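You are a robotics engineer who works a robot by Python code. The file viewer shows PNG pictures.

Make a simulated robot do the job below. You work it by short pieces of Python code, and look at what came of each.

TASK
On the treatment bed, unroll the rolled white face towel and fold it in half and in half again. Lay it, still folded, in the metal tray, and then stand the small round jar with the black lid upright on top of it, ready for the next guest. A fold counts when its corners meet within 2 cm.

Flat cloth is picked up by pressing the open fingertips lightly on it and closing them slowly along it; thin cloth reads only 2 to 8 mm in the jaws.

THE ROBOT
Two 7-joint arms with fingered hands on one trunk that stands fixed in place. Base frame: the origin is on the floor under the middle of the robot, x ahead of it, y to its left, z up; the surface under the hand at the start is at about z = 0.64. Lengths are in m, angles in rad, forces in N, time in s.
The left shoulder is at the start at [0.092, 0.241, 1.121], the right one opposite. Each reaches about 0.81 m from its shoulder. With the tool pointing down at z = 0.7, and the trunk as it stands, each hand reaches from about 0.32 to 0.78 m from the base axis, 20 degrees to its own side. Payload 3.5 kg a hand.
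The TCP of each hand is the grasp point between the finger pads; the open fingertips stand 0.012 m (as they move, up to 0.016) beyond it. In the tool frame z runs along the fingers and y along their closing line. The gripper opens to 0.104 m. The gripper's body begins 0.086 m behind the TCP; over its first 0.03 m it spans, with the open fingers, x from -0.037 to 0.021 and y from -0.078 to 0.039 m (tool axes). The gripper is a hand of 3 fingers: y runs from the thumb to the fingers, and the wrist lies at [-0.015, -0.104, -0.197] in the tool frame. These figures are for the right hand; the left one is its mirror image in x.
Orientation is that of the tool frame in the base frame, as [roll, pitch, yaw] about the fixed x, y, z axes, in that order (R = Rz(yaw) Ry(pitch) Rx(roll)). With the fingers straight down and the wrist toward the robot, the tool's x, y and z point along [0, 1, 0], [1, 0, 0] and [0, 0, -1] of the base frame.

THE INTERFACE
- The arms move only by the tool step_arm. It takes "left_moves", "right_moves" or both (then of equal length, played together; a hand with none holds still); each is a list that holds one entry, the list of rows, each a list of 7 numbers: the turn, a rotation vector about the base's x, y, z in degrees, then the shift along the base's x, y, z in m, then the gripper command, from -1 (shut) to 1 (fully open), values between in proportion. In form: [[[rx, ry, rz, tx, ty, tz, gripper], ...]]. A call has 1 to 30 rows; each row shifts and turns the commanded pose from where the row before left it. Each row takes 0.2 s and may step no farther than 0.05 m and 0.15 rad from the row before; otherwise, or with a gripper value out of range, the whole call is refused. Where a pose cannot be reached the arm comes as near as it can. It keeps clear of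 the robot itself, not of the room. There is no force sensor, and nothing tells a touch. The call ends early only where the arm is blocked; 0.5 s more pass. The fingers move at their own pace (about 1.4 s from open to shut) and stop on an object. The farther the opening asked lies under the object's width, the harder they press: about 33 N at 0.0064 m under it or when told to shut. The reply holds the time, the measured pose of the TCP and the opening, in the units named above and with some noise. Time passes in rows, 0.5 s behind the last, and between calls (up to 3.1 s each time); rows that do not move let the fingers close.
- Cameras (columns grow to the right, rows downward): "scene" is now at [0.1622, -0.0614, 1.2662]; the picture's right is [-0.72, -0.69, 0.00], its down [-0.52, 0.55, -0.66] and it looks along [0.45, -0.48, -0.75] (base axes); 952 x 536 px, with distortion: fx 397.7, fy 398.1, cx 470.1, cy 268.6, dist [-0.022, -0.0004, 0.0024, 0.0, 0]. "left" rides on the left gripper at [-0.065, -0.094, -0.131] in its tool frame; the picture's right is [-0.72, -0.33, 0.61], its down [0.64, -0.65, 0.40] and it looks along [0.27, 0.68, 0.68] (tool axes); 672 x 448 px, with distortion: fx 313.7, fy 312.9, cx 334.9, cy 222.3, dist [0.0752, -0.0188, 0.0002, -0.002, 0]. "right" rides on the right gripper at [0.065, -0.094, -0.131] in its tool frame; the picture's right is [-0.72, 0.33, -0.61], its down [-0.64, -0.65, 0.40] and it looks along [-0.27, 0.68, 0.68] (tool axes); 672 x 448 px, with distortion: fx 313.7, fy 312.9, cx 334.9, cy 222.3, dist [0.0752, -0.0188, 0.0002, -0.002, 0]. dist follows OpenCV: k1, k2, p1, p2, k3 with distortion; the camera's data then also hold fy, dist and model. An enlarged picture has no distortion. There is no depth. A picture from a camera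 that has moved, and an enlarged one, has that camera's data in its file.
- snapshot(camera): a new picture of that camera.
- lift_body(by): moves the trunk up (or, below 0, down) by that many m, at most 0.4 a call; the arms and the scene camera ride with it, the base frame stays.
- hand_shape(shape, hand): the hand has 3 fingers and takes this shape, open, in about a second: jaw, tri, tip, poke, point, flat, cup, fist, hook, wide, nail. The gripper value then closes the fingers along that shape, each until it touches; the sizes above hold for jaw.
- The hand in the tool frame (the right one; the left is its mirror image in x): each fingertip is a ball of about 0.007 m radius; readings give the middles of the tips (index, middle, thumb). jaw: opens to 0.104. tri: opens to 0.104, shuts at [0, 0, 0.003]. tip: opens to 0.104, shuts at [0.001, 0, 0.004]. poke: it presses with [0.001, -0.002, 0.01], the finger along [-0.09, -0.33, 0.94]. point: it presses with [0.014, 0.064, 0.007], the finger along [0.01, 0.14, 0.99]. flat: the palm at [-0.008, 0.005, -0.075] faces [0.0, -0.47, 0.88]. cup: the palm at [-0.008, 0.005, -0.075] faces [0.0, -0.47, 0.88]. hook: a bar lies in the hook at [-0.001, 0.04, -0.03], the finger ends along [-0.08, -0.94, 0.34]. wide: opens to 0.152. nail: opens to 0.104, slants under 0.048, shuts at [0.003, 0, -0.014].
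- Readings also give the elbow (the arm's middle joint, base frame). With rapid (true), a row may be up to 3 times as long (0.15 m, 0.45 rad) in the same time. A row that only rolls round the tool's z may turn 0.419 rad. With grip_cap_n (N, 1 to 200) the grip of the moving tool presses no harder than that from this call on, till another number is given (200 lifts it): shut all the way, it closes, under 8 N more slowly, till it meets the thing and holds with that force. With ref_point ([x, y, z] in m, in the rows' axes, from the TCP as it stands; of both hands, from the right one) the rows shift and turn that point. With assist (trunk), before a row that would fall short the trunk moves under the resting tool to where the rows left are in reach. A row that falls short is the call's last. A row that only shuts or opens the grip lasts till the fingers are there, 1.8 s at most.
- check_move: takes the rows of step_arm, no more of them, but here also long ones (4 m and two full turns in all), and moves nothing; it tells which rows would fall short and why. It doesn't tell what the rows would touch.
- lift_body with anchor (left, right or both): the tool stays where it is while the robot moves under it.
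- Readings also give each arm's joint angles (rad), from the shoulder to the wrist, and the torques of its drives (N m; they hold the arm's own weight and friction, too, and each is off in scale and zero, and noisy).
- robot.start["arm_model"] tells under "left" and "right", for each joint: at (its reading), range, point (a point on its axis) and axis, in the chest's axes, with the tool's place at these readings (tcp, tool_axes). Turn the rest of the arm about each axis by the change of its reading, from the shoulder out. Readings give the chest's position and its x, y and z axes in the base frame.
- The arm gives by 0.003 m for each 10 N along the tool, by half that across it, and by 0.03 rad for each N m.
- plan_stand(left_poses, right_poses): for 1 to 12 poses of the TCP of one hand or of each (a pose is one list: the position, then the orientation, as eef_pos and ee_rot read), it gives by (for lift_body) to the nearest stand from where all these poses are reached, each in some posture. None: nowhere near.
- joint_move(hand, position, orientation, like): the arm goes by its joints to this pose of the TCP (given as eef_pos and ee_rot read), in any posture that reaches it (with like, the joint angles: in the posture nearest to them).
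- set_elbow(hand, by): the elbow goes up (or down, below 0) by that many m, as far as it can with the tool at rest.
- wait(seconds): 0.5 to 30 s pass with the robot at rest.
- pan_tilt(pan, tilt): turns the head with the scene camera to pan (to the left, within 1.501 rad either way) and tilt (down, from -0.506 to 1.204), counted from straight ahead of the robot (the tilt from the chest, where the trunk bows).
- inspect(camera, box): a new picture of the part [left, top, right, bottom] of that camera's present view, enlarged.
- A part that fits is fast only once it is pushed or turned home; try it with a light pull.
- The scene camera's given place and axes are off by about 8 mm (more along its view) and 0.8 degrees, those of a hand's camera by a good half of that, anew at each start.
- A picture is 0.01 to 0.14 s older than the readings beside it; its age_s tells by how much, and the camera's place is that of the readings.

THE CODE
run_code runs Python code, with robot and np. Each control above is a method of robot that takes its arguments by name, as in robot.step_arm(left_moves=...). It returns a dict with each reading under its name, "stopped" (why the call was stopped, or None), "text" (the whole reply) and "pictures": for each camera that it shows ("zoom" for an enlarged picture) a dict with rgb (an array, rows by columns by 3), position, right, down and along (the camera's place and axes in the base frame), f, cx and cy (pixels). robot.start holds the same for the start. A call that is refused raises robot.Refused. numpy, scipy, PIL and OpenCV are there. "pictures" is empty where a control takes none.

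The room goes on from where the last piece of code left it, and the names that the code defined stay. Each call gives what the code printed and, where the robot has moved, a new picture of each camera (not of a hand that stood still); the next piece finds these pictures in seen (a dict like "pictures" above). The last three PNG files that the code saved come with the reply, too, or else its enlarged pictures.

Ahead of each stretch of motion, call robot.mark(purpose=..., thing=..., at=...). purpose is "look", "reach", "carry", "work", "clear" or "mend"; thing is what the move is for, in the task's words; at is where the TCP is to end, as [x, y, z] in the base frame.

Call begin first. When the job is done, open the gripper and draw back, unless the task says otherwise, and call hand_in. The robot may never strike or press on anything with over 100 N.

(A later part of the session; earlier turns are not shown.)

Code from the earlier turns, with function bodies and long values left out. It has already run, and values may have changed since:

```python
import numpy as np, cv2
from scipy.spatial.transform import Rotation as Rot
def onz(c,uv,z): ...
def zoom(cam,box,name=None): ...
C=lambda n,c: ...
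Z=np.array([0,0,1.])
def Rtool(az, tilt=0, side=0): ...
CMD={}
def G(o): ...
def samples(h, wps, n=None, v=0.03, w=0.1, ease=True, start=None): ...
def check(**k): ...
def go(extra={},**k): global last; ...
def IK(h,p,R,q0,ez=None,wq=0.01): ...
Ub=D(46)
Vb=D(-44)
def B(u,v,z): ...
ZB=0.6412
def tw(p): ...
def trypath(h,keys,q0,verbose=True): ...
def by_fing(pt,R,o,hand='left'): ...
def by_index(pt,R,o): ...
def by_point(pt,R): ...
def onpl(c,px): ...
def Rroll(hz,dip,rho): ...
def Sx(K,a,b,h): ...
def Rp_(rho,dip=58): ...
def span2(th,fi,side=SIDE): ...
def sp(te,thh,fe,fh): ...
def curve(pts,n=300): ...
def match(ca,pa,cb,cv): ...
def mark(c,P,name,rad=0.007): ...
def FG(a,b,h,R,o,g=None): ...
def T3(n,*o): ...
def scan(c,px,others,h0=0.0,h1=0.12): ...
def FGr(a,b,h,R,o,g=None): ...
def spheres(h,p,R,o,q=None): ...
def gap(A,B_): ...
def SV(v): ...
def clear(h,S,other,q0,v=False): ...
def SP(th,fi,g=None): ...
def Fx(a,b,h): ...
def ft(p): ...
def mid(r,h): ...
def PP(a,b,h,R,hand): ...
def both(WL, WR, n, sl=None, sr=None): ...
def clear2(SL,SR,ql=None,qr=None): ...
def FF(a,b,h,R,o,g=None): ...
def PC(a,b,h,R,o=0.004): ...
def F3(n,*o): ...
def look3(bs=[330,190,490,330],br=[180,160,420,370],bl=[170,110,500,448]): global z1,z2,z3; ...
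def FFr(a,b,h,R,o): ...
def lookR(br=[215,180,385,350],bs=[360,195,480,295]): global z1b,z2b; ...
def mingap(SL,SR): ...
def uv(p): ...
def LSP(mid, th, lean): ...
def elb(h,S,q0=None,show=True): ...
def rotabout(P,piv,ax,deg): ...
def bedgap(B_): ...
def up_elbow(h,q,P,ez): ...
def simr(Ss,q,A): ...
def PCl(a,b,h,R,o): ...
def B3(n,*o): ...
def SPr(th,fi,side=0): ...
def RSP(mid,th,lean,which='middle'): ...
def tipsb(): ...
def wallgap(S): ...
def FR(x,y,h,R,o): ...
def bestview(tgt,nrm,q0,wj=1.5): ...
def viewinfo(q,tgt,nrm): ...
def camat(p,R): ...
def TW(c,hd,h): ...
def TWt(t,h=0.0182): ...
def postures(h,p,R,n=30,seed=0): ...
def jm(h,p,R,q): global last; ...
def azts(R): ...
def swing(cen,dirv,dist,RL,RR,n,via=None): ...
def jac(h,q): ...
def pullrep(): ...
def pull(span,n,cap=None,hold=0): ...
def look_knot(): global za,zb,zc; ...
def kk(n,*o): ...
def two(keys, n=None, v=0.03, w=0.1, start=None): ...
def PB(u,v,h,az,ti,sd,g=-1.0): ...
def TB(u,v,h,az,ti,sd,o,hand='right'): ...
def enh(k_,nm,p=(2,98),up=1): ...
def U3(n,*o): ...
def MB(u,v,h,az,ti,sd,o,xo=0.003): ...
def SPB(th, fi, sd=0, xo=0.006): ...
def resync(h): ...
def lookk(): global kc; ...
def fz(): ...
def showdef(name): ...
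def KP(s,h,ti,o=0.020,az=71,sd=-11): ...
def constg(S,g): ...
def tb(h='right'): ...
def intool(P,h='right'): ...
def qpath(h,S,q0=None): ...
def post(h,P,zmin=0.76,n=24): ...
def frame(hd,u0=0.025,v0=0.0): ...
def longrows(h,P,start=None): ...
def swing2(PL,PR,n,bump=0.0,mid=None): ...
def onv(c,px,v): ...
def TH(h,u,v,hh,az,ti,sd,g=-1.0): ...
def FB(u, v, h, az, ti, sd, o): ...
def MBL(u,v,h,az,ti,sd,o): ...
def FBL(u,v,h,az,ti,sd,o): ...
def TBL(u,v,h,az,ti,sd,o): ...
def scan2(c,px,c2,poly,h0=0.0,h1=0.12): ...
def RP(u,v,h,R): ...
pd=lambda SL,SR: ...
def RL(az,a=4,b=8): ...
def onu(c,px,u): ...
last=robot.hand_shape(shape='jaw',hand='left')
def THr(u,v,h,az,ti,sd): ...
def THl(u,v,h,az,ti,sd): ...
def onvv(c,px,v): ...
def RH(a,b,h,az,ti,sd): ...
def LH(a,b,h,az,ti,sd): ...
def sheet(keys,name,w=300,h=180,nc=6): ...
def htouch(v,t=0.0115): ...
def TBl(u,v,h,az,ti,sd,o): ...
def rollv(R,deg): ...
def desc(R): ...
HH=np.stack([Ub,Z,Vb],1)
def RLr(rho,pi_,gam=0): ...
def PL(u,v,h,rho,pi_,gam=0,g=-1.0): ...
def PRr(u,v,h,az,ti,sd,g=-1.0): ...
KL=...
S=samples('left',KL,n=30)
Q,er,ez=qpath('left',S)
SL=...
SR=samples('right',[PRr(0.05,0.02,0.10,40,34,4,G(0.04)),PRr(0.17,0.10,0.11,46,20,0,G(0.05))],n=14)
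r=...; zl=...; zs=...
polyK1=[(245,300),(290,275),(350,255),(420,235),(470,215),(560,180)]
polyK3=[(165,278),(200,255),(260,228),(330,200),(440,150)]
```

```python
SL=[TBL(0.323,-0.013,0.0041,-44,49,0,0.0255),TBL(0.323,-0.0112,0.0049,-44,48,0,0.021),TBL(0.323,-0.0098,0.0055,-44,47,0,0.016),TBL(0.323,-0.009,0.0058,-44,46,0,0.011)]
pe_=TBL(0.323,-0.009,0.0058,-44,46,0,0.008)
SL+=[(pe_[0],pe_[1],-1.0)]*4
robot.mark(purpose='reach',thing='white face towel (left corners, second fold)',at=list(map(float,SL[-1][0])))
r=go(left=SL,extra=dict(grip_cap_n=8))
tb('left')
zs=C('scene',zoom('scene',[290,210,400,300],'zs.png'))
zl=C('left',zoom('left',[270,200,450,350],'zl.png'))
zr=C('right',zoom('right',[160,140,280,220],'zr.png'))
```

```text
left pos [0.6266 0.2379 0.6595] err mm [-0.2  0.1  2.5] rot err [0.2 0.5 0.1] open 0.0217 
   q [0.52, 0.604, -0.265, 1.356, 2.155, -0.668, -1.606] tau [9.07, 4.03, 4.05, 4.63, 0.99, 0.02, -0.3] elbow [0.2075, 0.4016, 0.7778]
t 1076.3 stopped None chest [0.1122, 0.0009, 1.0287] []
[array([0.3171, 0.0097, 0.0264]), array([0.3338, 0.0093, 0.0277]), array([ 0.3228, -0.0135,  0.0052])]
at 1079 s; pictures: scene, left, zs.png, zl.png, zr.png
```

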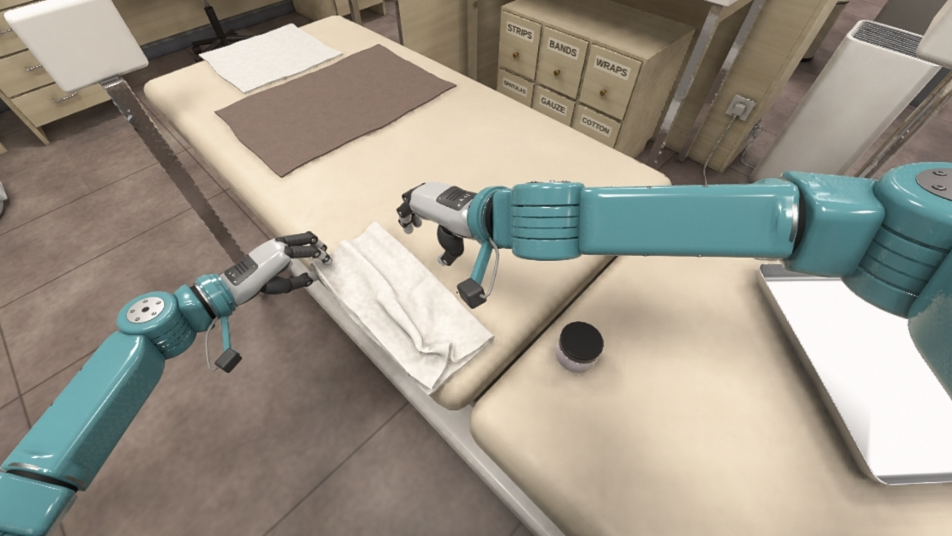

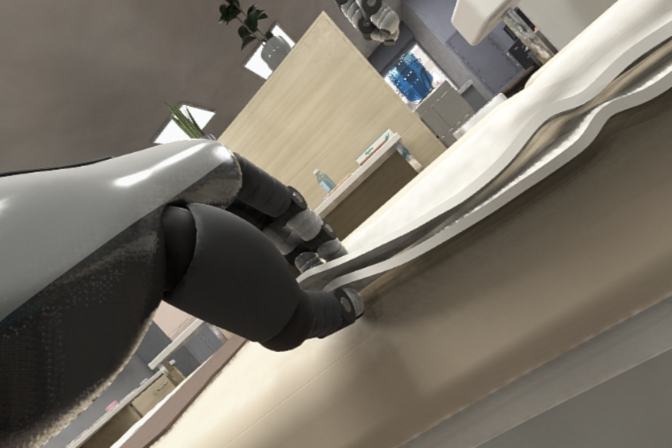

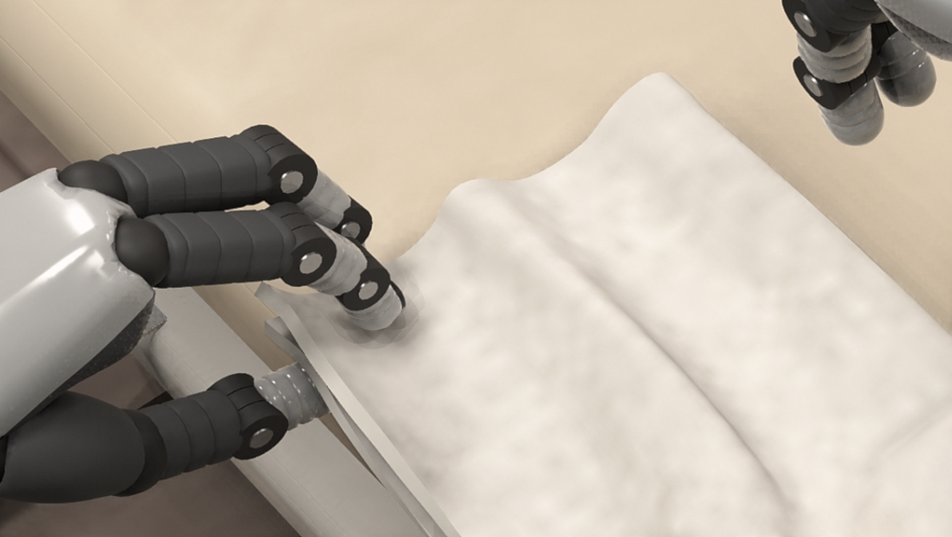

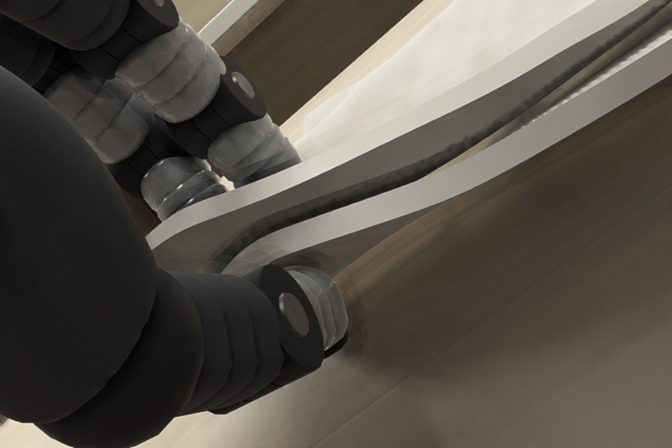

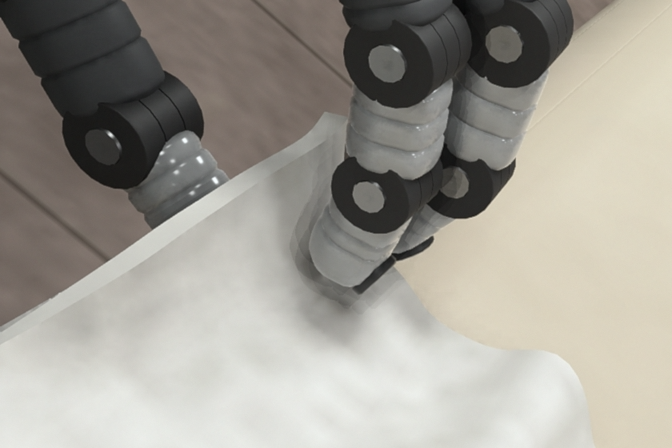

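```python
zs=C('scene',zoom('scene',[290,210,400,300],'zs.png'))
zl=C('left',zoom('left',[270,200,450,350],'zl.png'))
zr=C('right',zoom('right',[160,140,280,220],'zr.png'))
r=robot.check_move(left_moves=[[[0,0,0,0,0,0,-1]]]);print(r['text']);print({k:v for k,v in r.items() if k not in('pictures','text')})
```

```text
every row is in reach
left fingertips at the last pose, as now bent (base frame): [[0.632, 0.224, 0.666], [0.644, 0.236, 0.667], [0.621, 0.243, 0.646]]
{'stopped': None, 'every row is in reach': '', 'left fingertips at the last pose, as now bent (base frame)': [[0.632, 0.224, 0.666], [0.644, 0.236, 0.667], [0.621, 0.243, 0.646]]}
at 1084 s; pictures: scene, zs.png, zl.png, zr.png
```

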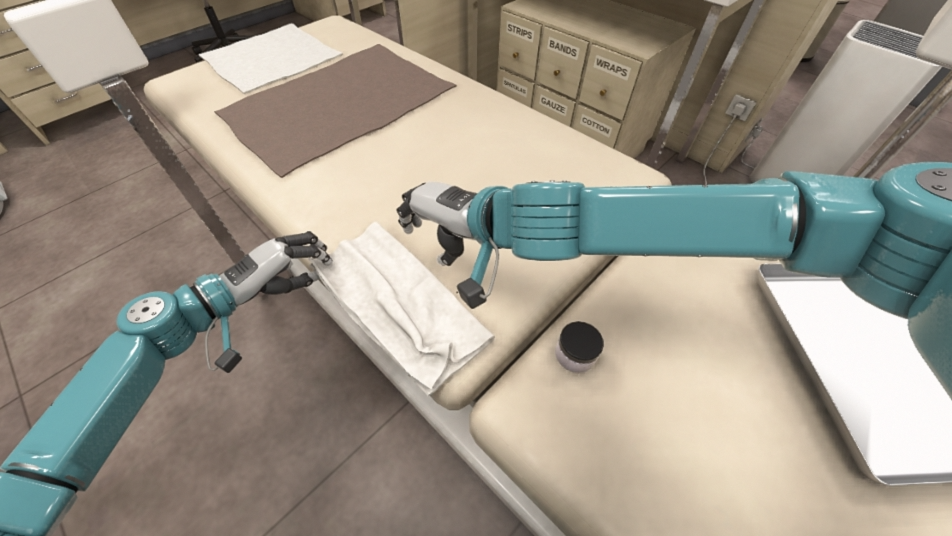

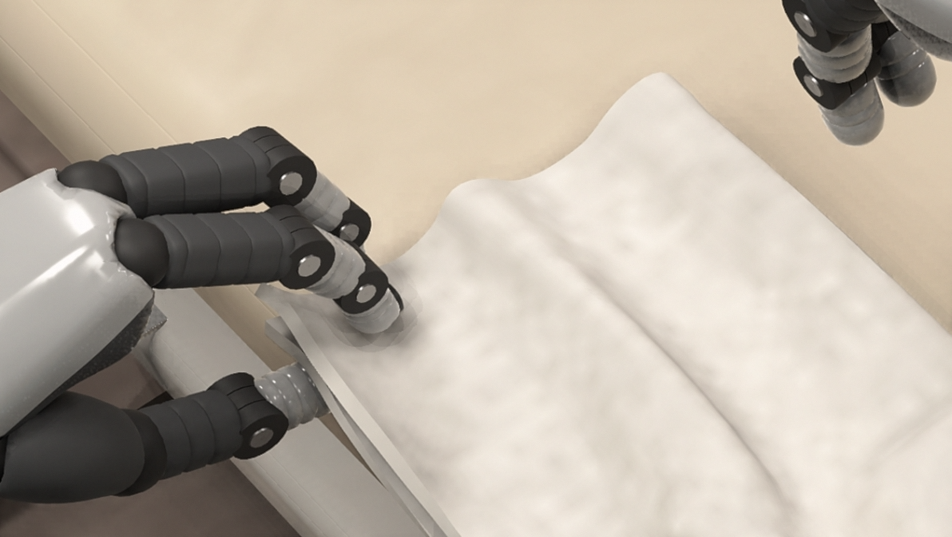

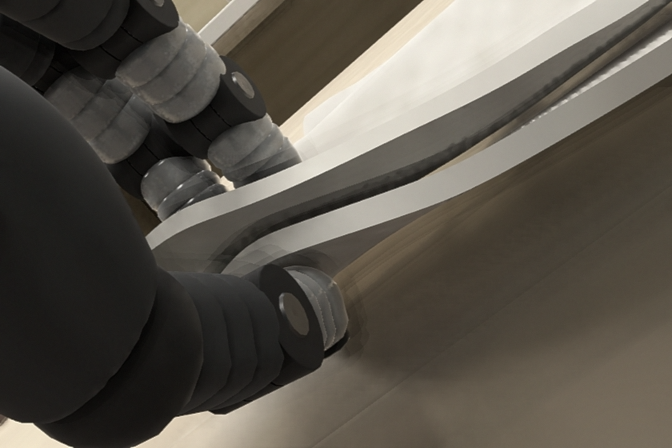

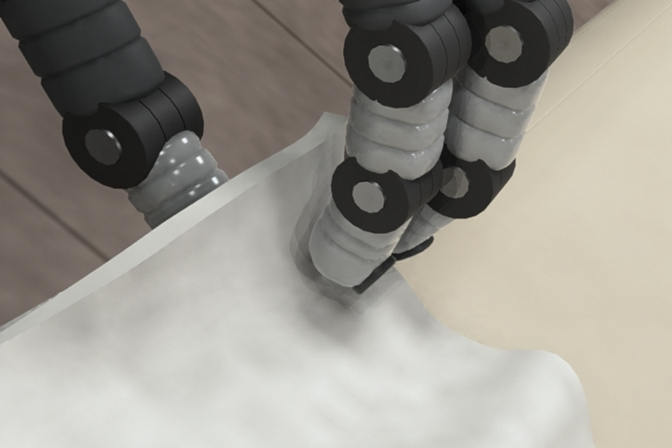

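```python
p_,R_,g_=CMD['left']
SL=[(p_+Z*0.002,R_,-1.0),(p_+Z*0.0035,R_,-1.0),(p_+Z*0.0042,R_,-1.0),(p_+Z*0.0042,R_,-1.0),(p_+Z*0.0042,R_,-1.0)]
robot.mark(purpose='reach',thing='white face towel (left corners, second fold)',at=list(map(float,SL[-1][0])))
r=go(left=SL,extra=dict(grip_cap_n=8))
tb('left')
zs=C('scene',zoom('scene',[290,210,400,300],'zs.png'))
zl=C('left',zoom('left',[270,200,450,350],'zl.png'))
zr=C('right',zoom('right',[160,140,280,220],'zr.png'))
```

```text
left pos [0.6286 0.2372 0.6617] err mm [ 1.8 -0.6  0.5] rot err [-0.   0.2  0. ] open 0.013 
   q [0.52, 0.606, -0.265, 1.367, 2.154, -0.667, -1.599] tau [7.87, 5.42, 4.95, 4.24, 0.82, 0.02, -0.25] elbow [0.2091, 0.4036, 0.7814]
t 1086.3 stopped None chest [0.1125, 0.0007, 1.0287] []
[array([0.3174, 0.0079, 0.0268]), array([0.3348, 0.0084, 0.0278]), array([ 0.3223, -0.0067,  0.0141])]
at 1086 s; pictures: scene, left, zs.png, zl.png, zr.png
```

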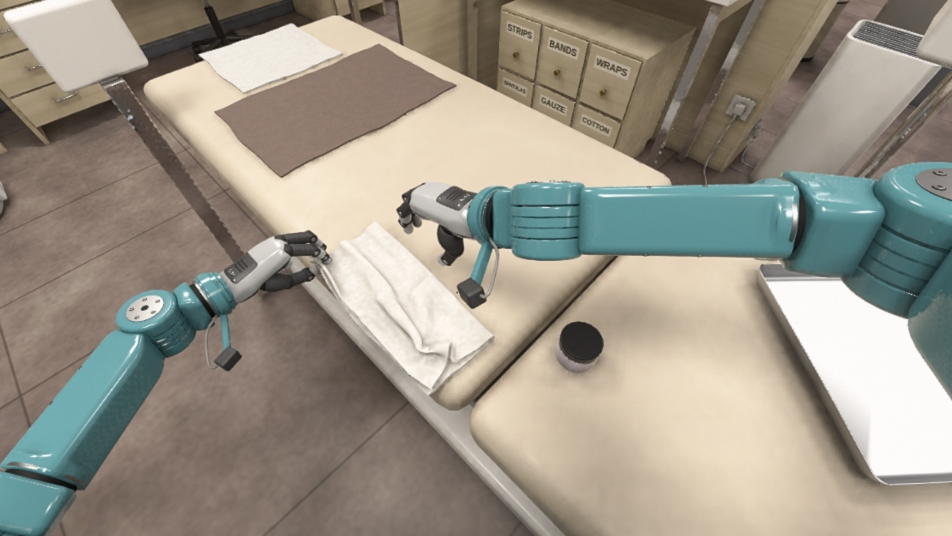

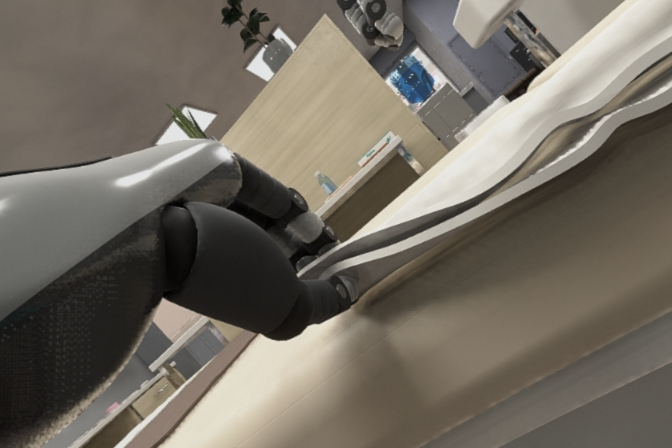

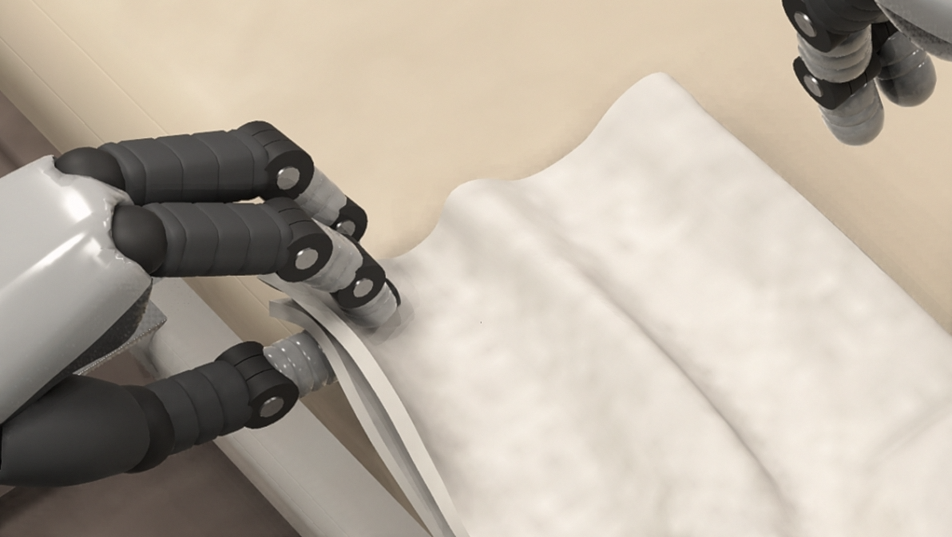

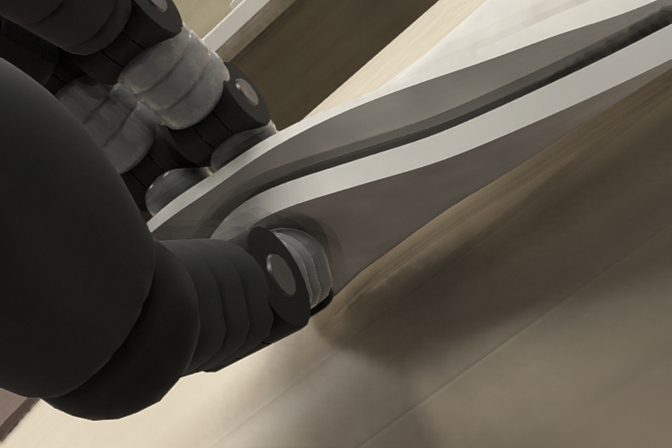

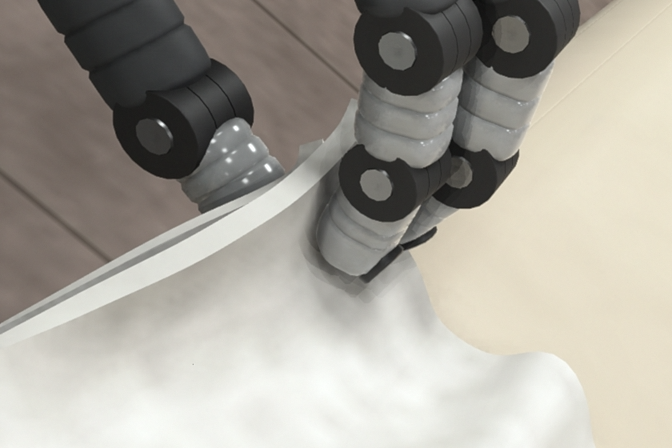

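```python
print(uv(CMD['left'][0]+CMD['left'][1]@np.array([0,0,0.004])),desc(CMD['left'][1]))
print(desc(RLr(45,33,10)))
SL=samples('left',[PL(0.310,0.010,0.052,20,39,4),PL(0.280,0.030,0.090,48,32,10)],v=0.014,w=0.11)
SR=samples('right',[PRr(0.225,0.11,0.105,46,17,0,G(0.05))],n=len(SL))
r=check(left=SL,right=SR);print(len(SL))
print(qpath('right',SR)[1:],qpath('left',SL)[1:]);g_=mingap(SL,SR)
if 'every row' in r['text'] and g_>0.02:
    robot.mark(purpose='work',thing='white face towel (second fold)',at=list(map(float,SL[-1][0])))
    r=go(left=SL,right=SR,extra=dict(grip_cap_n=8))
    tb('right');tb('left')
    zs=C('scene',zoom('scene',[290,170,530,410],'zs.png'))
```

```text
[ 0.323  -0.0006  0.0172] x [1. 0. 0.] y [0.   0.69 0.72] z [ 0.    0.72 -0.69]
x [0.76 0.26 0.59] y [-0.63  0.5   0.59] z [ 0.15  0.83 -0.54]
every row is in reach
left fingertips at the last pose, as now bent (base frame): [[0.616, 0.172, 0.736], [0.627, 0.177, 0.747], [0.62, 0.19, 0.729]]
right fingertips at the last pose, as now bent (base frame): [[0.656, 0.114, 0.755], [0.669, 0.102, 0.756], [0.618, 0.066, 0.738]]
9
(np.float64(5.890738133770366e-07), np.float64(0.9630691535637909)) (np.float64(3.574521961531435e-07), np.float64(0.7800353658964979))
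gap 0.058 jar 0.156
left pos [0.6186 0.1843 0.7353] err mm [ 0.3 -1.2  2. ] rot err [-0.1  0.2 -0.2] open 0.0085 
   q [0.592, 0.604, -0.264, 1.538, 2.03, -0.883, -2.061] tau [8.99, 5.52, 4.84, 3.83, 0.93, 0.14, -0.28] elbow [0.2253, 0.4046, 0.7881]
right pos [0.6385 0.0872 0.749 ] err mm [-1.1 -0.4 -1. ] rot err [ 0.2 -0.3 -0.1] open 0.0484 
   q [1.758, 0.236, -1.773, 1.461, 0.733, -0.553, 0.929] tau [14.88, -0.53, 6.84, 0.43, -0.34, 0.4, 0.09] elbow [0.4296, -0.2839, 0.9753]
t 1088.6 stopped None chest [0.1124, 0.0007, 1.029] []
[array([0.2537, 0.1046, 0.113 ]), array([0.2547, 0.1205, 0.1139]), array([0.1925, 0.1096, 0.0953])]
[array([0.2685, 0.0326, 0.0948]), array([0.2813, 0.0376, 0.1045]), array([0.2824, 0.0253, 0.088 ])]
at 1090 s; pictures: scene, right, left, zs.png
```

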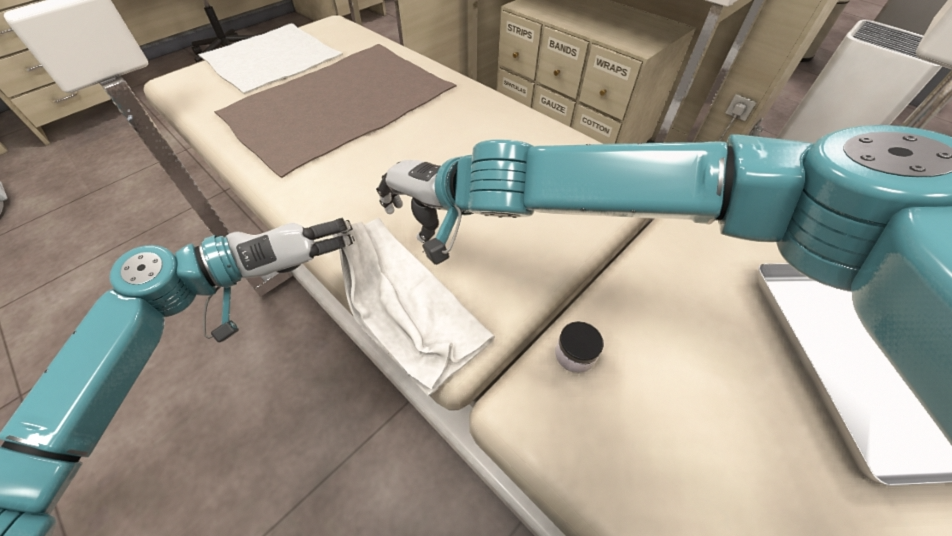

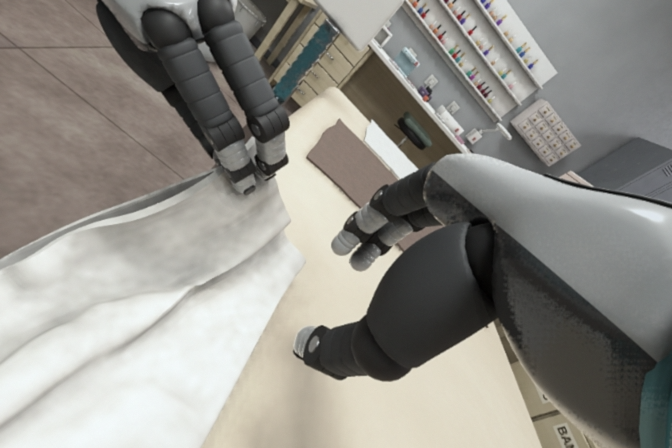

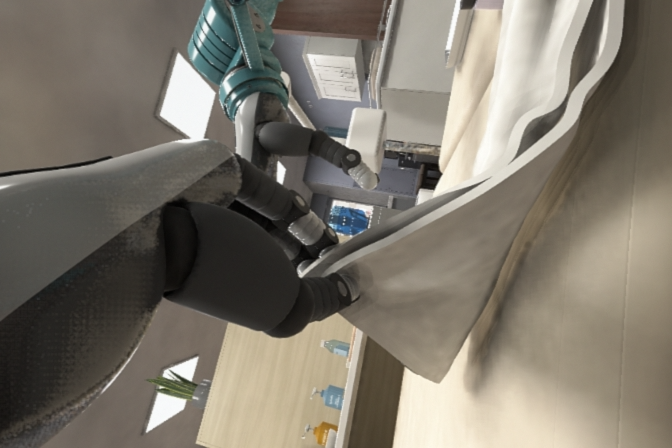

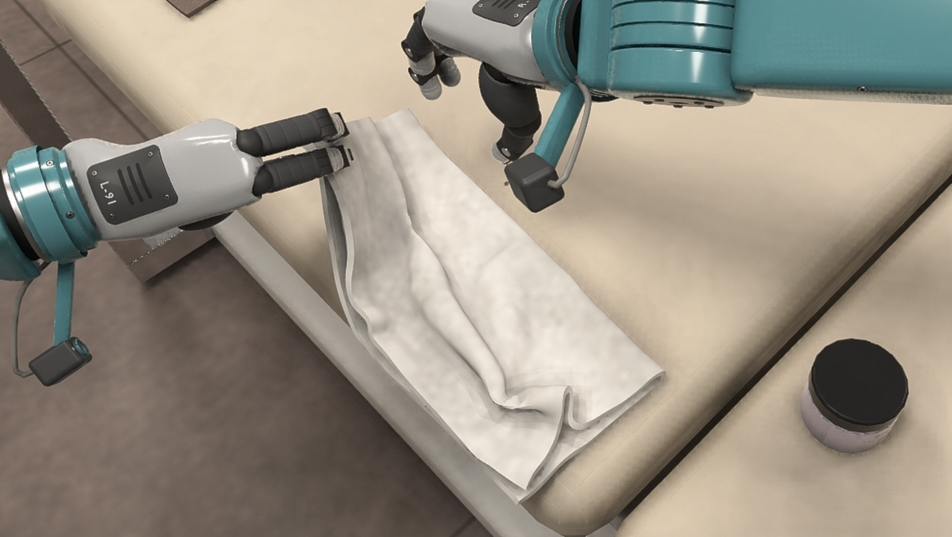

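```python
zs2=C('scene',zoom('scene',[335,200,405,260],'zs2.png'))
zr=C('right',zoom('right',[220,150,370,300],'zr.png'))
zl=C('left',zoom('left',[310,270,490,410],'zl.png'))
```

```text
at 1091 s; pictures: zs2.png, zr.png, zl.png
```

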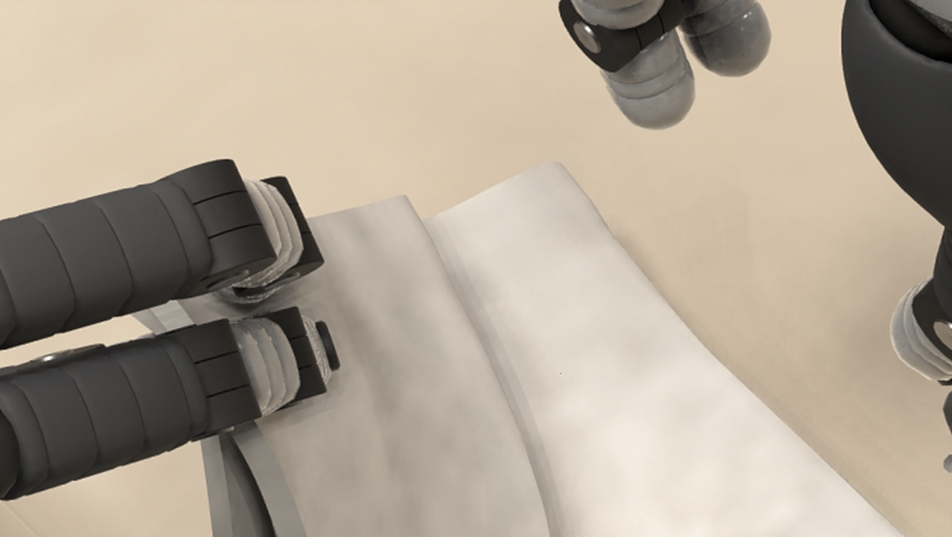

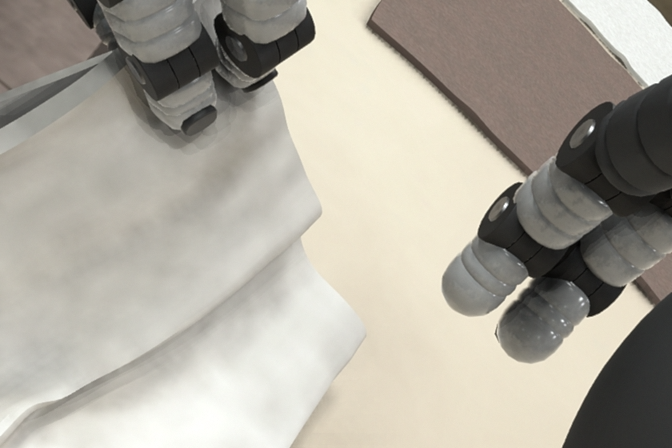

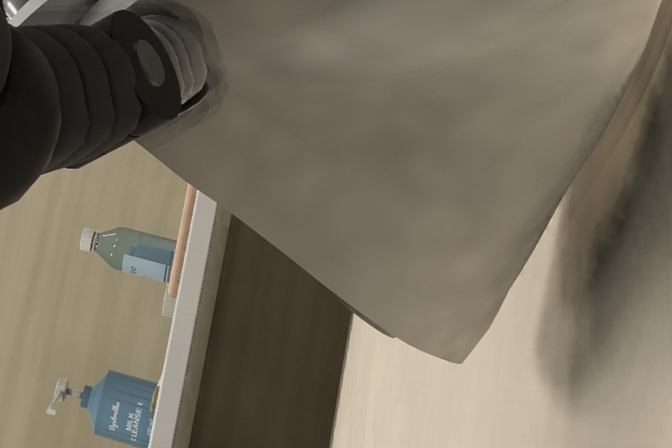

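```python
Pm=U3('M13',(zs2,(560,163)),(zr,(365,333)),(zl,(460,362)))
U3('M13 sl',(zs2,(560,163)),(zl,(460,362)))
U3('M13 rl',(zr,(365,333)),(zl,(460,362)))
U3('hump',(zs2,(405,196)),(zr,(321,213)))
polyE=[(135,140),(250,225),(340,297),(400,338),(460,362)]
for px in [(440,215),(480,193),(520,173)]: print('top edge',px,scan2(zs2,px,zr,[(300,238),(310,265),(335,295),(365,330)],0,0.08))
for px in [(310,265),(335,295)]: print('vs left',px,scan2(zr,px,zl,polyE,0,0.08))
polyC=[(460,362),(490,325),(530,255),(570,185),(620,90),(660,10)]
for px in [(585,195),(612,235),(660,292),(715,355)]: print('crease',px,scan2(zs2,px,zl,polyC,0,0.06))
```

```text
M13 [0.342  0.1313 0.0162] [0.0009, 0.0026, 0.0024]
M13 sl [0.3418 0.1326 0.0147] [0.0011, 0.0011]
M13 rl [0.342  0.1304 0.0163] [0.0024, 0.0024]
hump [0.3102 0.0827 0.0657] [0.0003, 0.0003]
top edge (440, 215) (array([0.3322, 0.0991, 0.033 ]), np.float64(0.0))
top edge (480, 193) (array([0.336 , 0.1103, 0.028 ]), np.float64(0.2))
top edge (520, 173) (array([0.3369, 0.1203, 0.0255]), np.float64(0.1))
vs left (310, 265) (array([0.3309, 0.0964, 0.0345]), np.float64(0.5))
vs left (335, 295) (array([0.3346, 0.1104, 0.029 ]), np.float64(0.7))
crease (585, 195) (array([0.3358, 0.1325, 0.011 ]), np.float64(0.4))
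crease (612, 235) (array([0.3267, 0.1312, 0.007 ]), np.float64(0.9))
crease (660, 292) (array([0.3117, 0.1303, 0.002 ]), np.float64(1.2))
crease (715, 355) (array([0.2923, 0.1279, 0.    ]), np.float64(20.8))
at 1091 s; pictures: none, as the robot has not moved
```

```python
SL=samples('left',[PL(0.238,0.034,0.128,68,26,8)],v=0.012,w=0.10)
SR=samples('right',[PRr(0.245,0.135,0.115,46,18,0,G(0.05))],n=len(SL))
r=check(left=SL,right=SR);print(len(SL))
print(qpath('right',SR)[1:],qpath('left',SL)[1:]);g_=mingap(SL,SR)
if 'every row' in r['text'] and g_>0.02:
    robot.mark(purpose='work',thing='white face towel (second fold)',at=list(map(float,SL[-1][0])))
    r=go(left=SL,right=SR,extra=dict(grip_cap_n=8))
    tb('right');tb('left')
    zs=C('scene',zoom('scene',[290,170,530,410],'zs.png'))
```

```text
every row is in reach
left fingertips at the last pose, as now bent (base frame): [[0.587, 0.141, 0.77], [0.597, 0.143, 0.784], [0.596, 0.156, 0.768]]
right fingertips at the last pose, as now bent (base frame): [[0.687, 0.111, 0.766], [0.7, 0.099, 0.766], [0.65, 0.063, 0.747]]
6
(np.float64(6.528120712678667e-07), np.float64(0.9803255055410044)) (np.float64(8.85462115841693e-08), np.float64(0.7872873279277677))
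gap 0.058 jar 0.183
left pos [0.5915 0.1513 0.7738] err mm [-0.4 -1.4  2.8] rot err [-0.1  0.2 -0.2] open 0.0085 
   q [0.632, 0.648, -0.3, 1.702, 1.943, -0.974, -2.185] tau [8.45, 4.5, 5.51, 3.59, 1.05, 0.32, -0.31] elbow [0.2294, 0.4179, 0.7981]
right pos [0.6701 0.0838 0.7598] err mm [-1.3 -0.8 -0.2] rot err [-0.1 -0.  -0.1] open 0.0484 
   q [1.819, 0.195, -1.831, 1.325, 0.894, -0.447, 0.824] tau [15.78, -1.04, 6.25, -0.51, -0.17, 0.56, 0.02] elbow [0.4335, -0.2717, 0.9933]
t 1092.3 stopped None chest [0.1128, 0.0008, 1.0281] []
[array([0.2732, 0.1297, 0.1241]), array([0.2741, 0.1456, 0.125 ]), array([0.2121, 0.1347, 0.1058])]
[array([0.2244, 0.0359, 0.1296]), array([0.2333, 0.0404, 0.1435]), array([0.2421, 0.0294, 0.1278])]
at 1092 s; pictures: scene, right, left, zs.png
```

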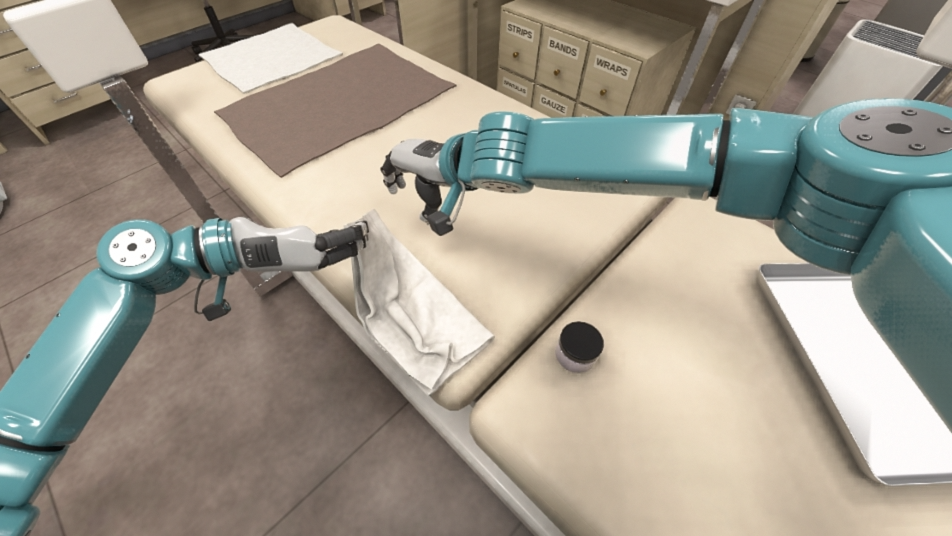

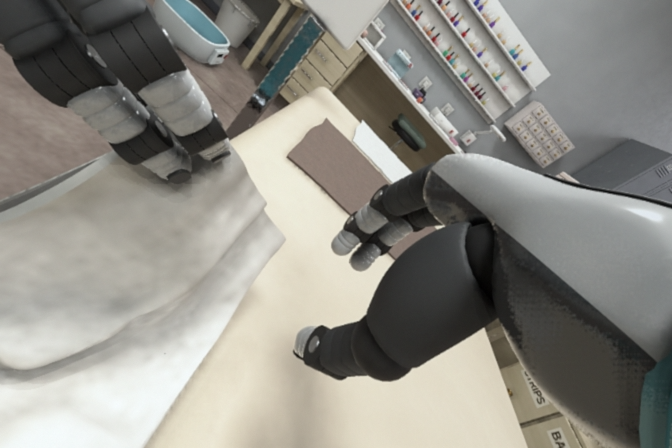

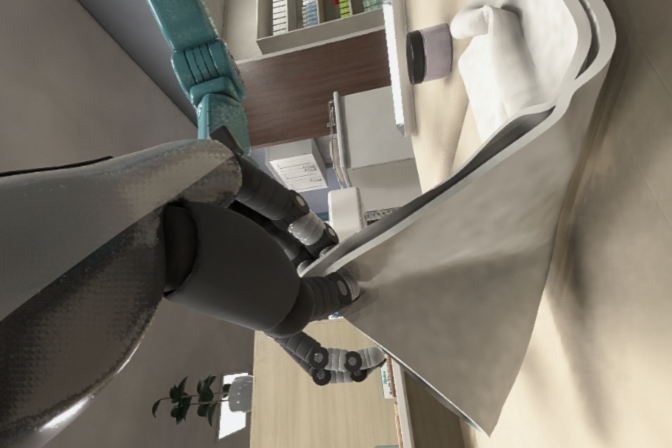

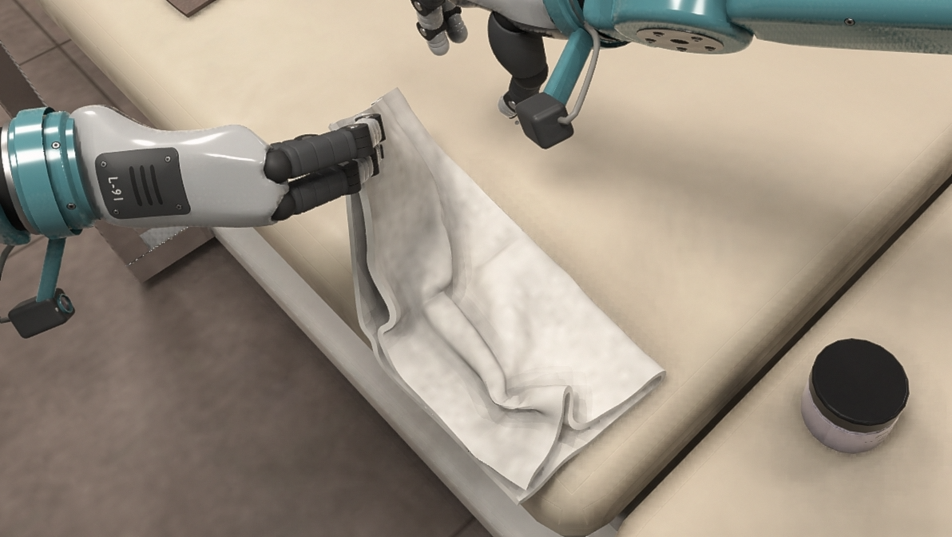

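```python
r1=C('right',seen['right']);l1=C('left',seen['left'])
Pm=U3('M13',(zs,(397,87)),(r1,(285,238)),(l1,(490,437)))
U3('hump',(zs,(377,102)),(r1,(266,205)))
polyE=[(340,315),(385,352),(440,395),(490,437)]
for px in [(266,212),(275,225)]: print('edge',px,scan2(r1,px,l1,polyE,0,0.12))
polyC=[(490,437),(510,390),(530,335),(545,280),(558,230)]
for px in [(265,265),(245,297),(222,335),(200,368)]: print('crease',px,scan2(r1,px,l1,polyC,0,0.1))
print(uv(onz(zs,(521,502),ZB+0.0075)).round(4),uv(onz(zs,(527,488),ZB+0.0107)).round(4),uv(onz(zs,(665,373),ZB+0.013)).round(4))
zr=C('right',zoom('right',[200,130,330,280],'zr.png'))
zl=C('left',zoom('left',[320,290,540,448],'zl.png'))
```

```text
M13 [0.3261 0.1159 0.0611] [0.0026, 0.0037, 0.0022]
hump [0.2819 0.0786 0.1051] [0.0016, 0.0016]
edge (266, 212) (array([0.2908, 0.0835, 0.0965]), np.float64(0.4))
edge (275, 225) (array([0.2988, 0.0954, 0.0875]), np.float64(0.2))
crease (265, 265) (array([0.3076, 0.1149, 0.045 ]), np.float64(0.6))
crease (245, 297) (array([0.2844, 0.1178, 0.028 ]), np.float64(0.3))
crease (222, 335) (array([0.2596, 0.121 , 0.011 ]), np.float64(0.2))
crease (200, 368) (array([0.2386, 0.1218, 0.    ]), np.float64(2.4))
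[ 0.0432 -0.0228  0.0075] [ 0.0458 -0.0152  0.0107] [0.036  0.0979 0.013 ]
at 1092 s; pictures: zr.png, zl.png
```

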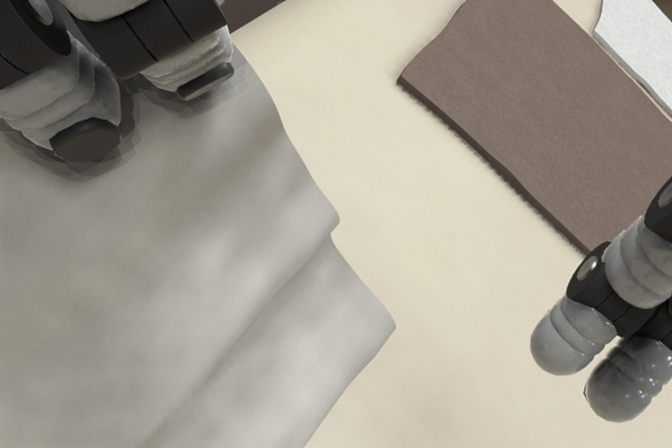

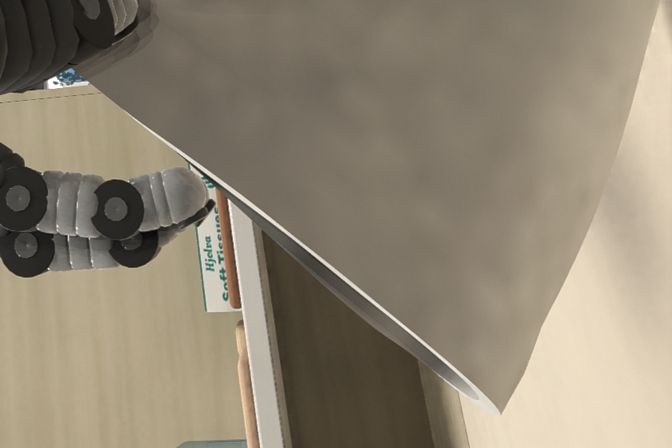

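```python
SL=samples('left',[PL(0.180,0.037,0.151,90,18,10)],v=0.011,w=0.09)
SR=samples('right',[PRr(0.255,0.135,0.165,68,16,0,G(0.05))],n=len(SL))
r=check(left=SL,right=SR);print(len(SL))
print(qpath('right',SR)[1:],qpath('left',SL)[1:]);g_=mingap(SL,SR)
for az_ in (65,75,85):
  for ti_ in (5,15,25):
    p_=PRr(0.265,0.10,0.10,az_,ti_,0);q_,e_,el_=IK('right',p_[0],p_[1],np.array(last['right_joint angles']));print(az_,ti_,round(e_,4),q_.round(2))
```

```text
every row is in reach
left fingertips at the last pose, as now bent (base frame): [[0.55, 0.097, 0.788], [0.554, 0.097, 0.804], [0.558, 0.113, 0.793]]
right fingertips at the last pose, as now bent (base frame): [[0.684, 0.122, 0.814], [0.7, 0.117, 0.815], [0.666, 0.064, 0.798]]
8
(np.float64(6.347046988906818e-06), np.float64(0.9858391871406387)) (np.float64(2.6321736046430154e-07), np.float64(0.7957727893570461))
gap 0.084 jar 0.197
65 5 0.0 [ 1.65 -0.08 -1.44  0.79  1.54 -0.81 -0.37]
65 15 0.0 [ 1.6   0.05 -1.45  0.99  1.55 -0.62 -0.36]
65 25 0.0 [ 1.5   0.14 -1.39  1.09  1.57 -0.46 -0.46]
75 5 0.0 [ 1.63 -0.18 -1.27  0.55  1.63 -0.95 -0.77]
75 15 0.0 [ 1.53 -0.04 -1.23  0.78  1.67 -0.82 -0.8 ]
75 25 0.0 [ 1.93 -0.06 -2.37  0.88  0.6   0.5   1.29]
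85 5 0.0046 [ 1.67 -0.33 -1.12  0.2   1.68 -1.08 -1.17]
85 15 0.0002 [ 1.59 -0.24 -1.02  0.31  1.75 -1.05 -1.26]
85 25 0.0 [ 1.8  -0.17 -2.4   0.47  0.42  0.86  1.42]
at 1092 s; pictures: scene
```

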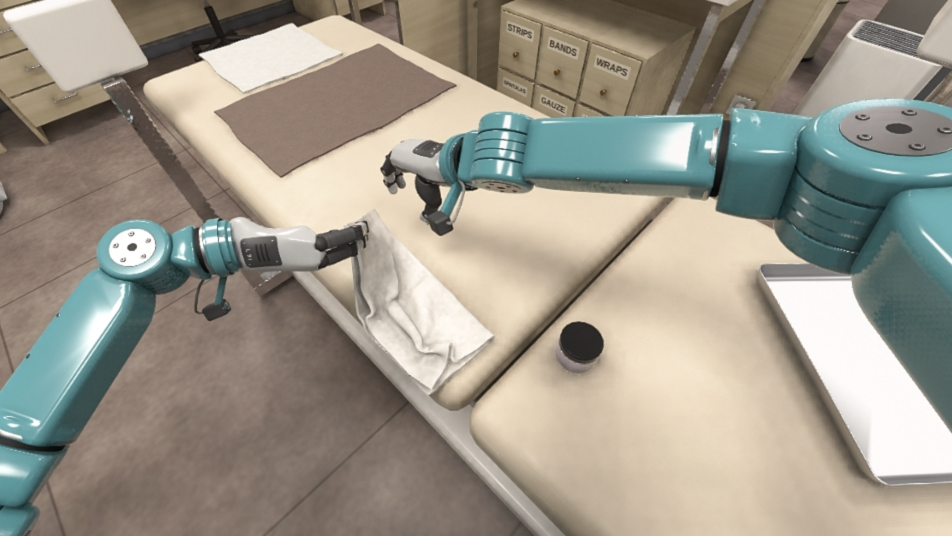

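```python
robot.mark(purpose='work',thing='white face towel (second fold)',at=list(map(float,SL[-1][0])))
r=go(left=SL,right=SR,extra=dict(grip_cap_n=8))
tb('right');tb('left')
zs=C('scene',zoom('scene',[290,170,530,410],'zs.png'))
```

```text
left pos [0.553  0.1072 0.7945] err mm [-0.5 -1.7  1.1] rot err [-0.1  0.3  0.1] open 0.0085 
   q [0.599, 0.7, -0.382, 1.979, 1.716, -0.887, -2.264] tau [8.2, 4.8, 5.24, 3.55, 0.72, 0.6, -0.26] elbow [0.2217, 0.428, 0.8]
right pos [0.677  0.0919 0.8114] err mm [-1.8  0.3  1.4] rot err [ 0.3 -0.3 -0.3] open 0.0485 
   q [1.798, 0.134, -1.597, 1.005, 1.946, -0.627, -0.545] tau [16.03, -1.2, 5.93, 0.05, 0.34, 0.58, 0.04] elbow [0.4342, -0.2535, 0.9927]
t 1094.2 stopped None chest [0.1124, 0.0007, 1.0287] []
[array([0.2799, 0.1178, 0.1748]), array([0.2867, 0.1322, 0.1758]), array([0.2247, 0.1454, 0.1582])]
[array([0.1674, 0.038 , 0.1465]), array([0.1701, 0.042 , 0.1629]), array([0.1851, 0.0334, 0.1509])]
at 1095 s; pictures: scene, right, left, zs.png
```

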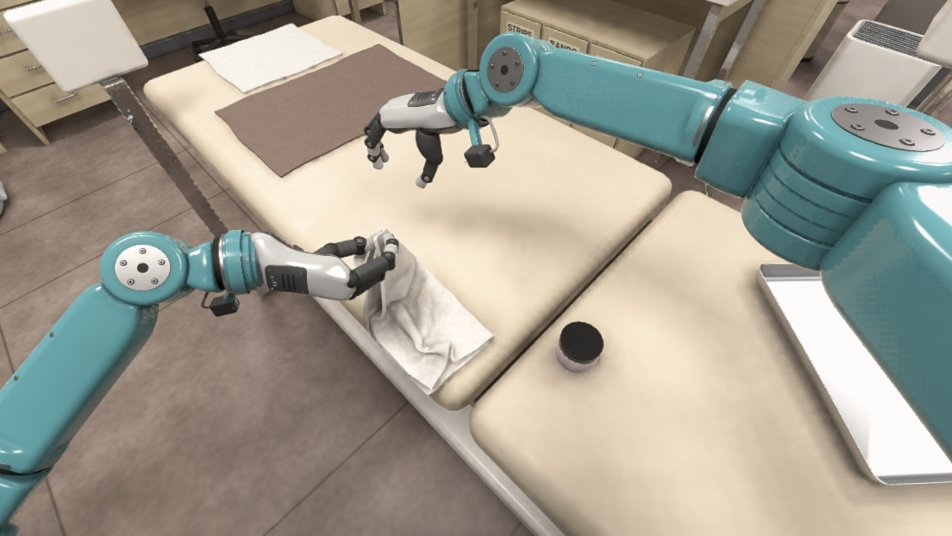

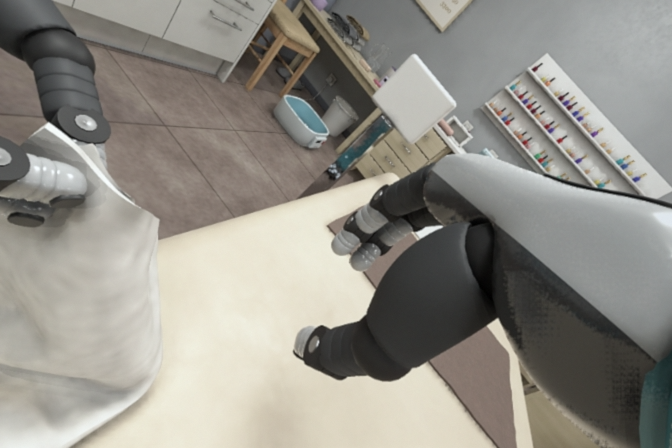

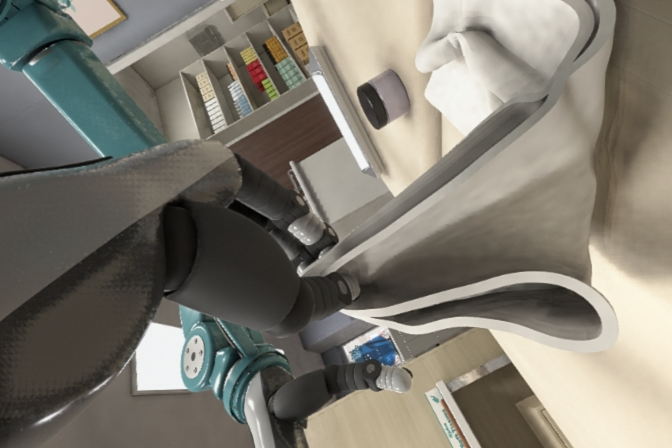

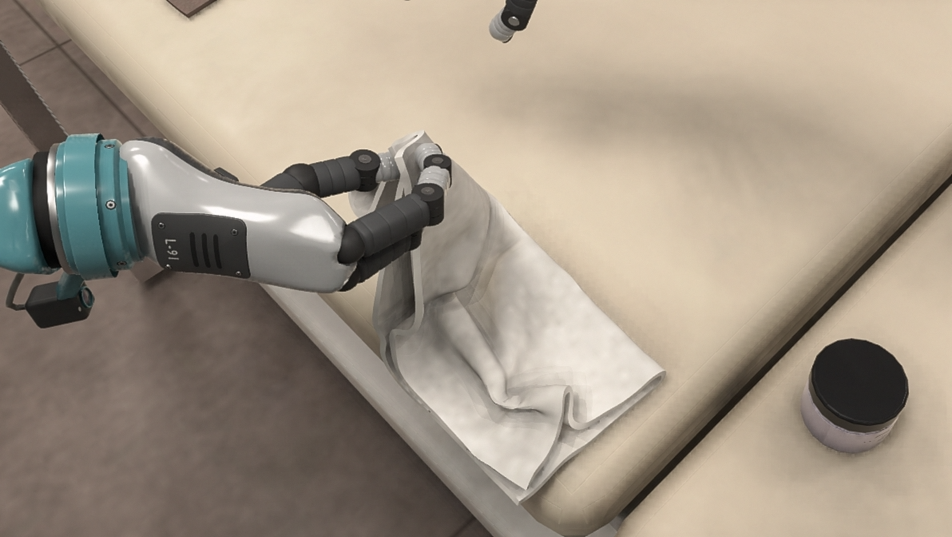

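```python
r1=C('right',seen['right']);l1=C('left',seen['left'])
zs2=C('scene',zoom('scene',[345,215,435,300],'zs2.png'))
zr=C('right',zoom('right',[0,100,300,448],'zr.png'))
zl=C('left',zoom('left',[320,200,650,400],'zl.png'))
print(uv(np.array(l1['position'])),uv(np.array(r1['position'])))
for hh_ in (0.0,0.02,0.04): print(uv(onz(l1,(612,330),ZB+hh_)).round(3),uv(onz(zs,(350,205),ZB+hh_)).round(3),uv(onz(r1,(160,365),ZB+hh_)).round(3))
```

```text
[ 0.2501 -0.1241  0.1307] [0.1066 0.1183 0.2713]
[0.256 0.185 0.   ] [0.308 0.045 0.   ] [0.249 0.105 0.   ]
[0.255 0.138 0.02 ] [0.291 0.039 0.02 ] [0.238 0.106 0.02 ]
[0.254 0.091 0.04 ] [0.275 0.032 0.04 ] [0.228 0.107 0.04 ]
at 1097 s; pictures: zs2.png, zr.png, zl.png
```

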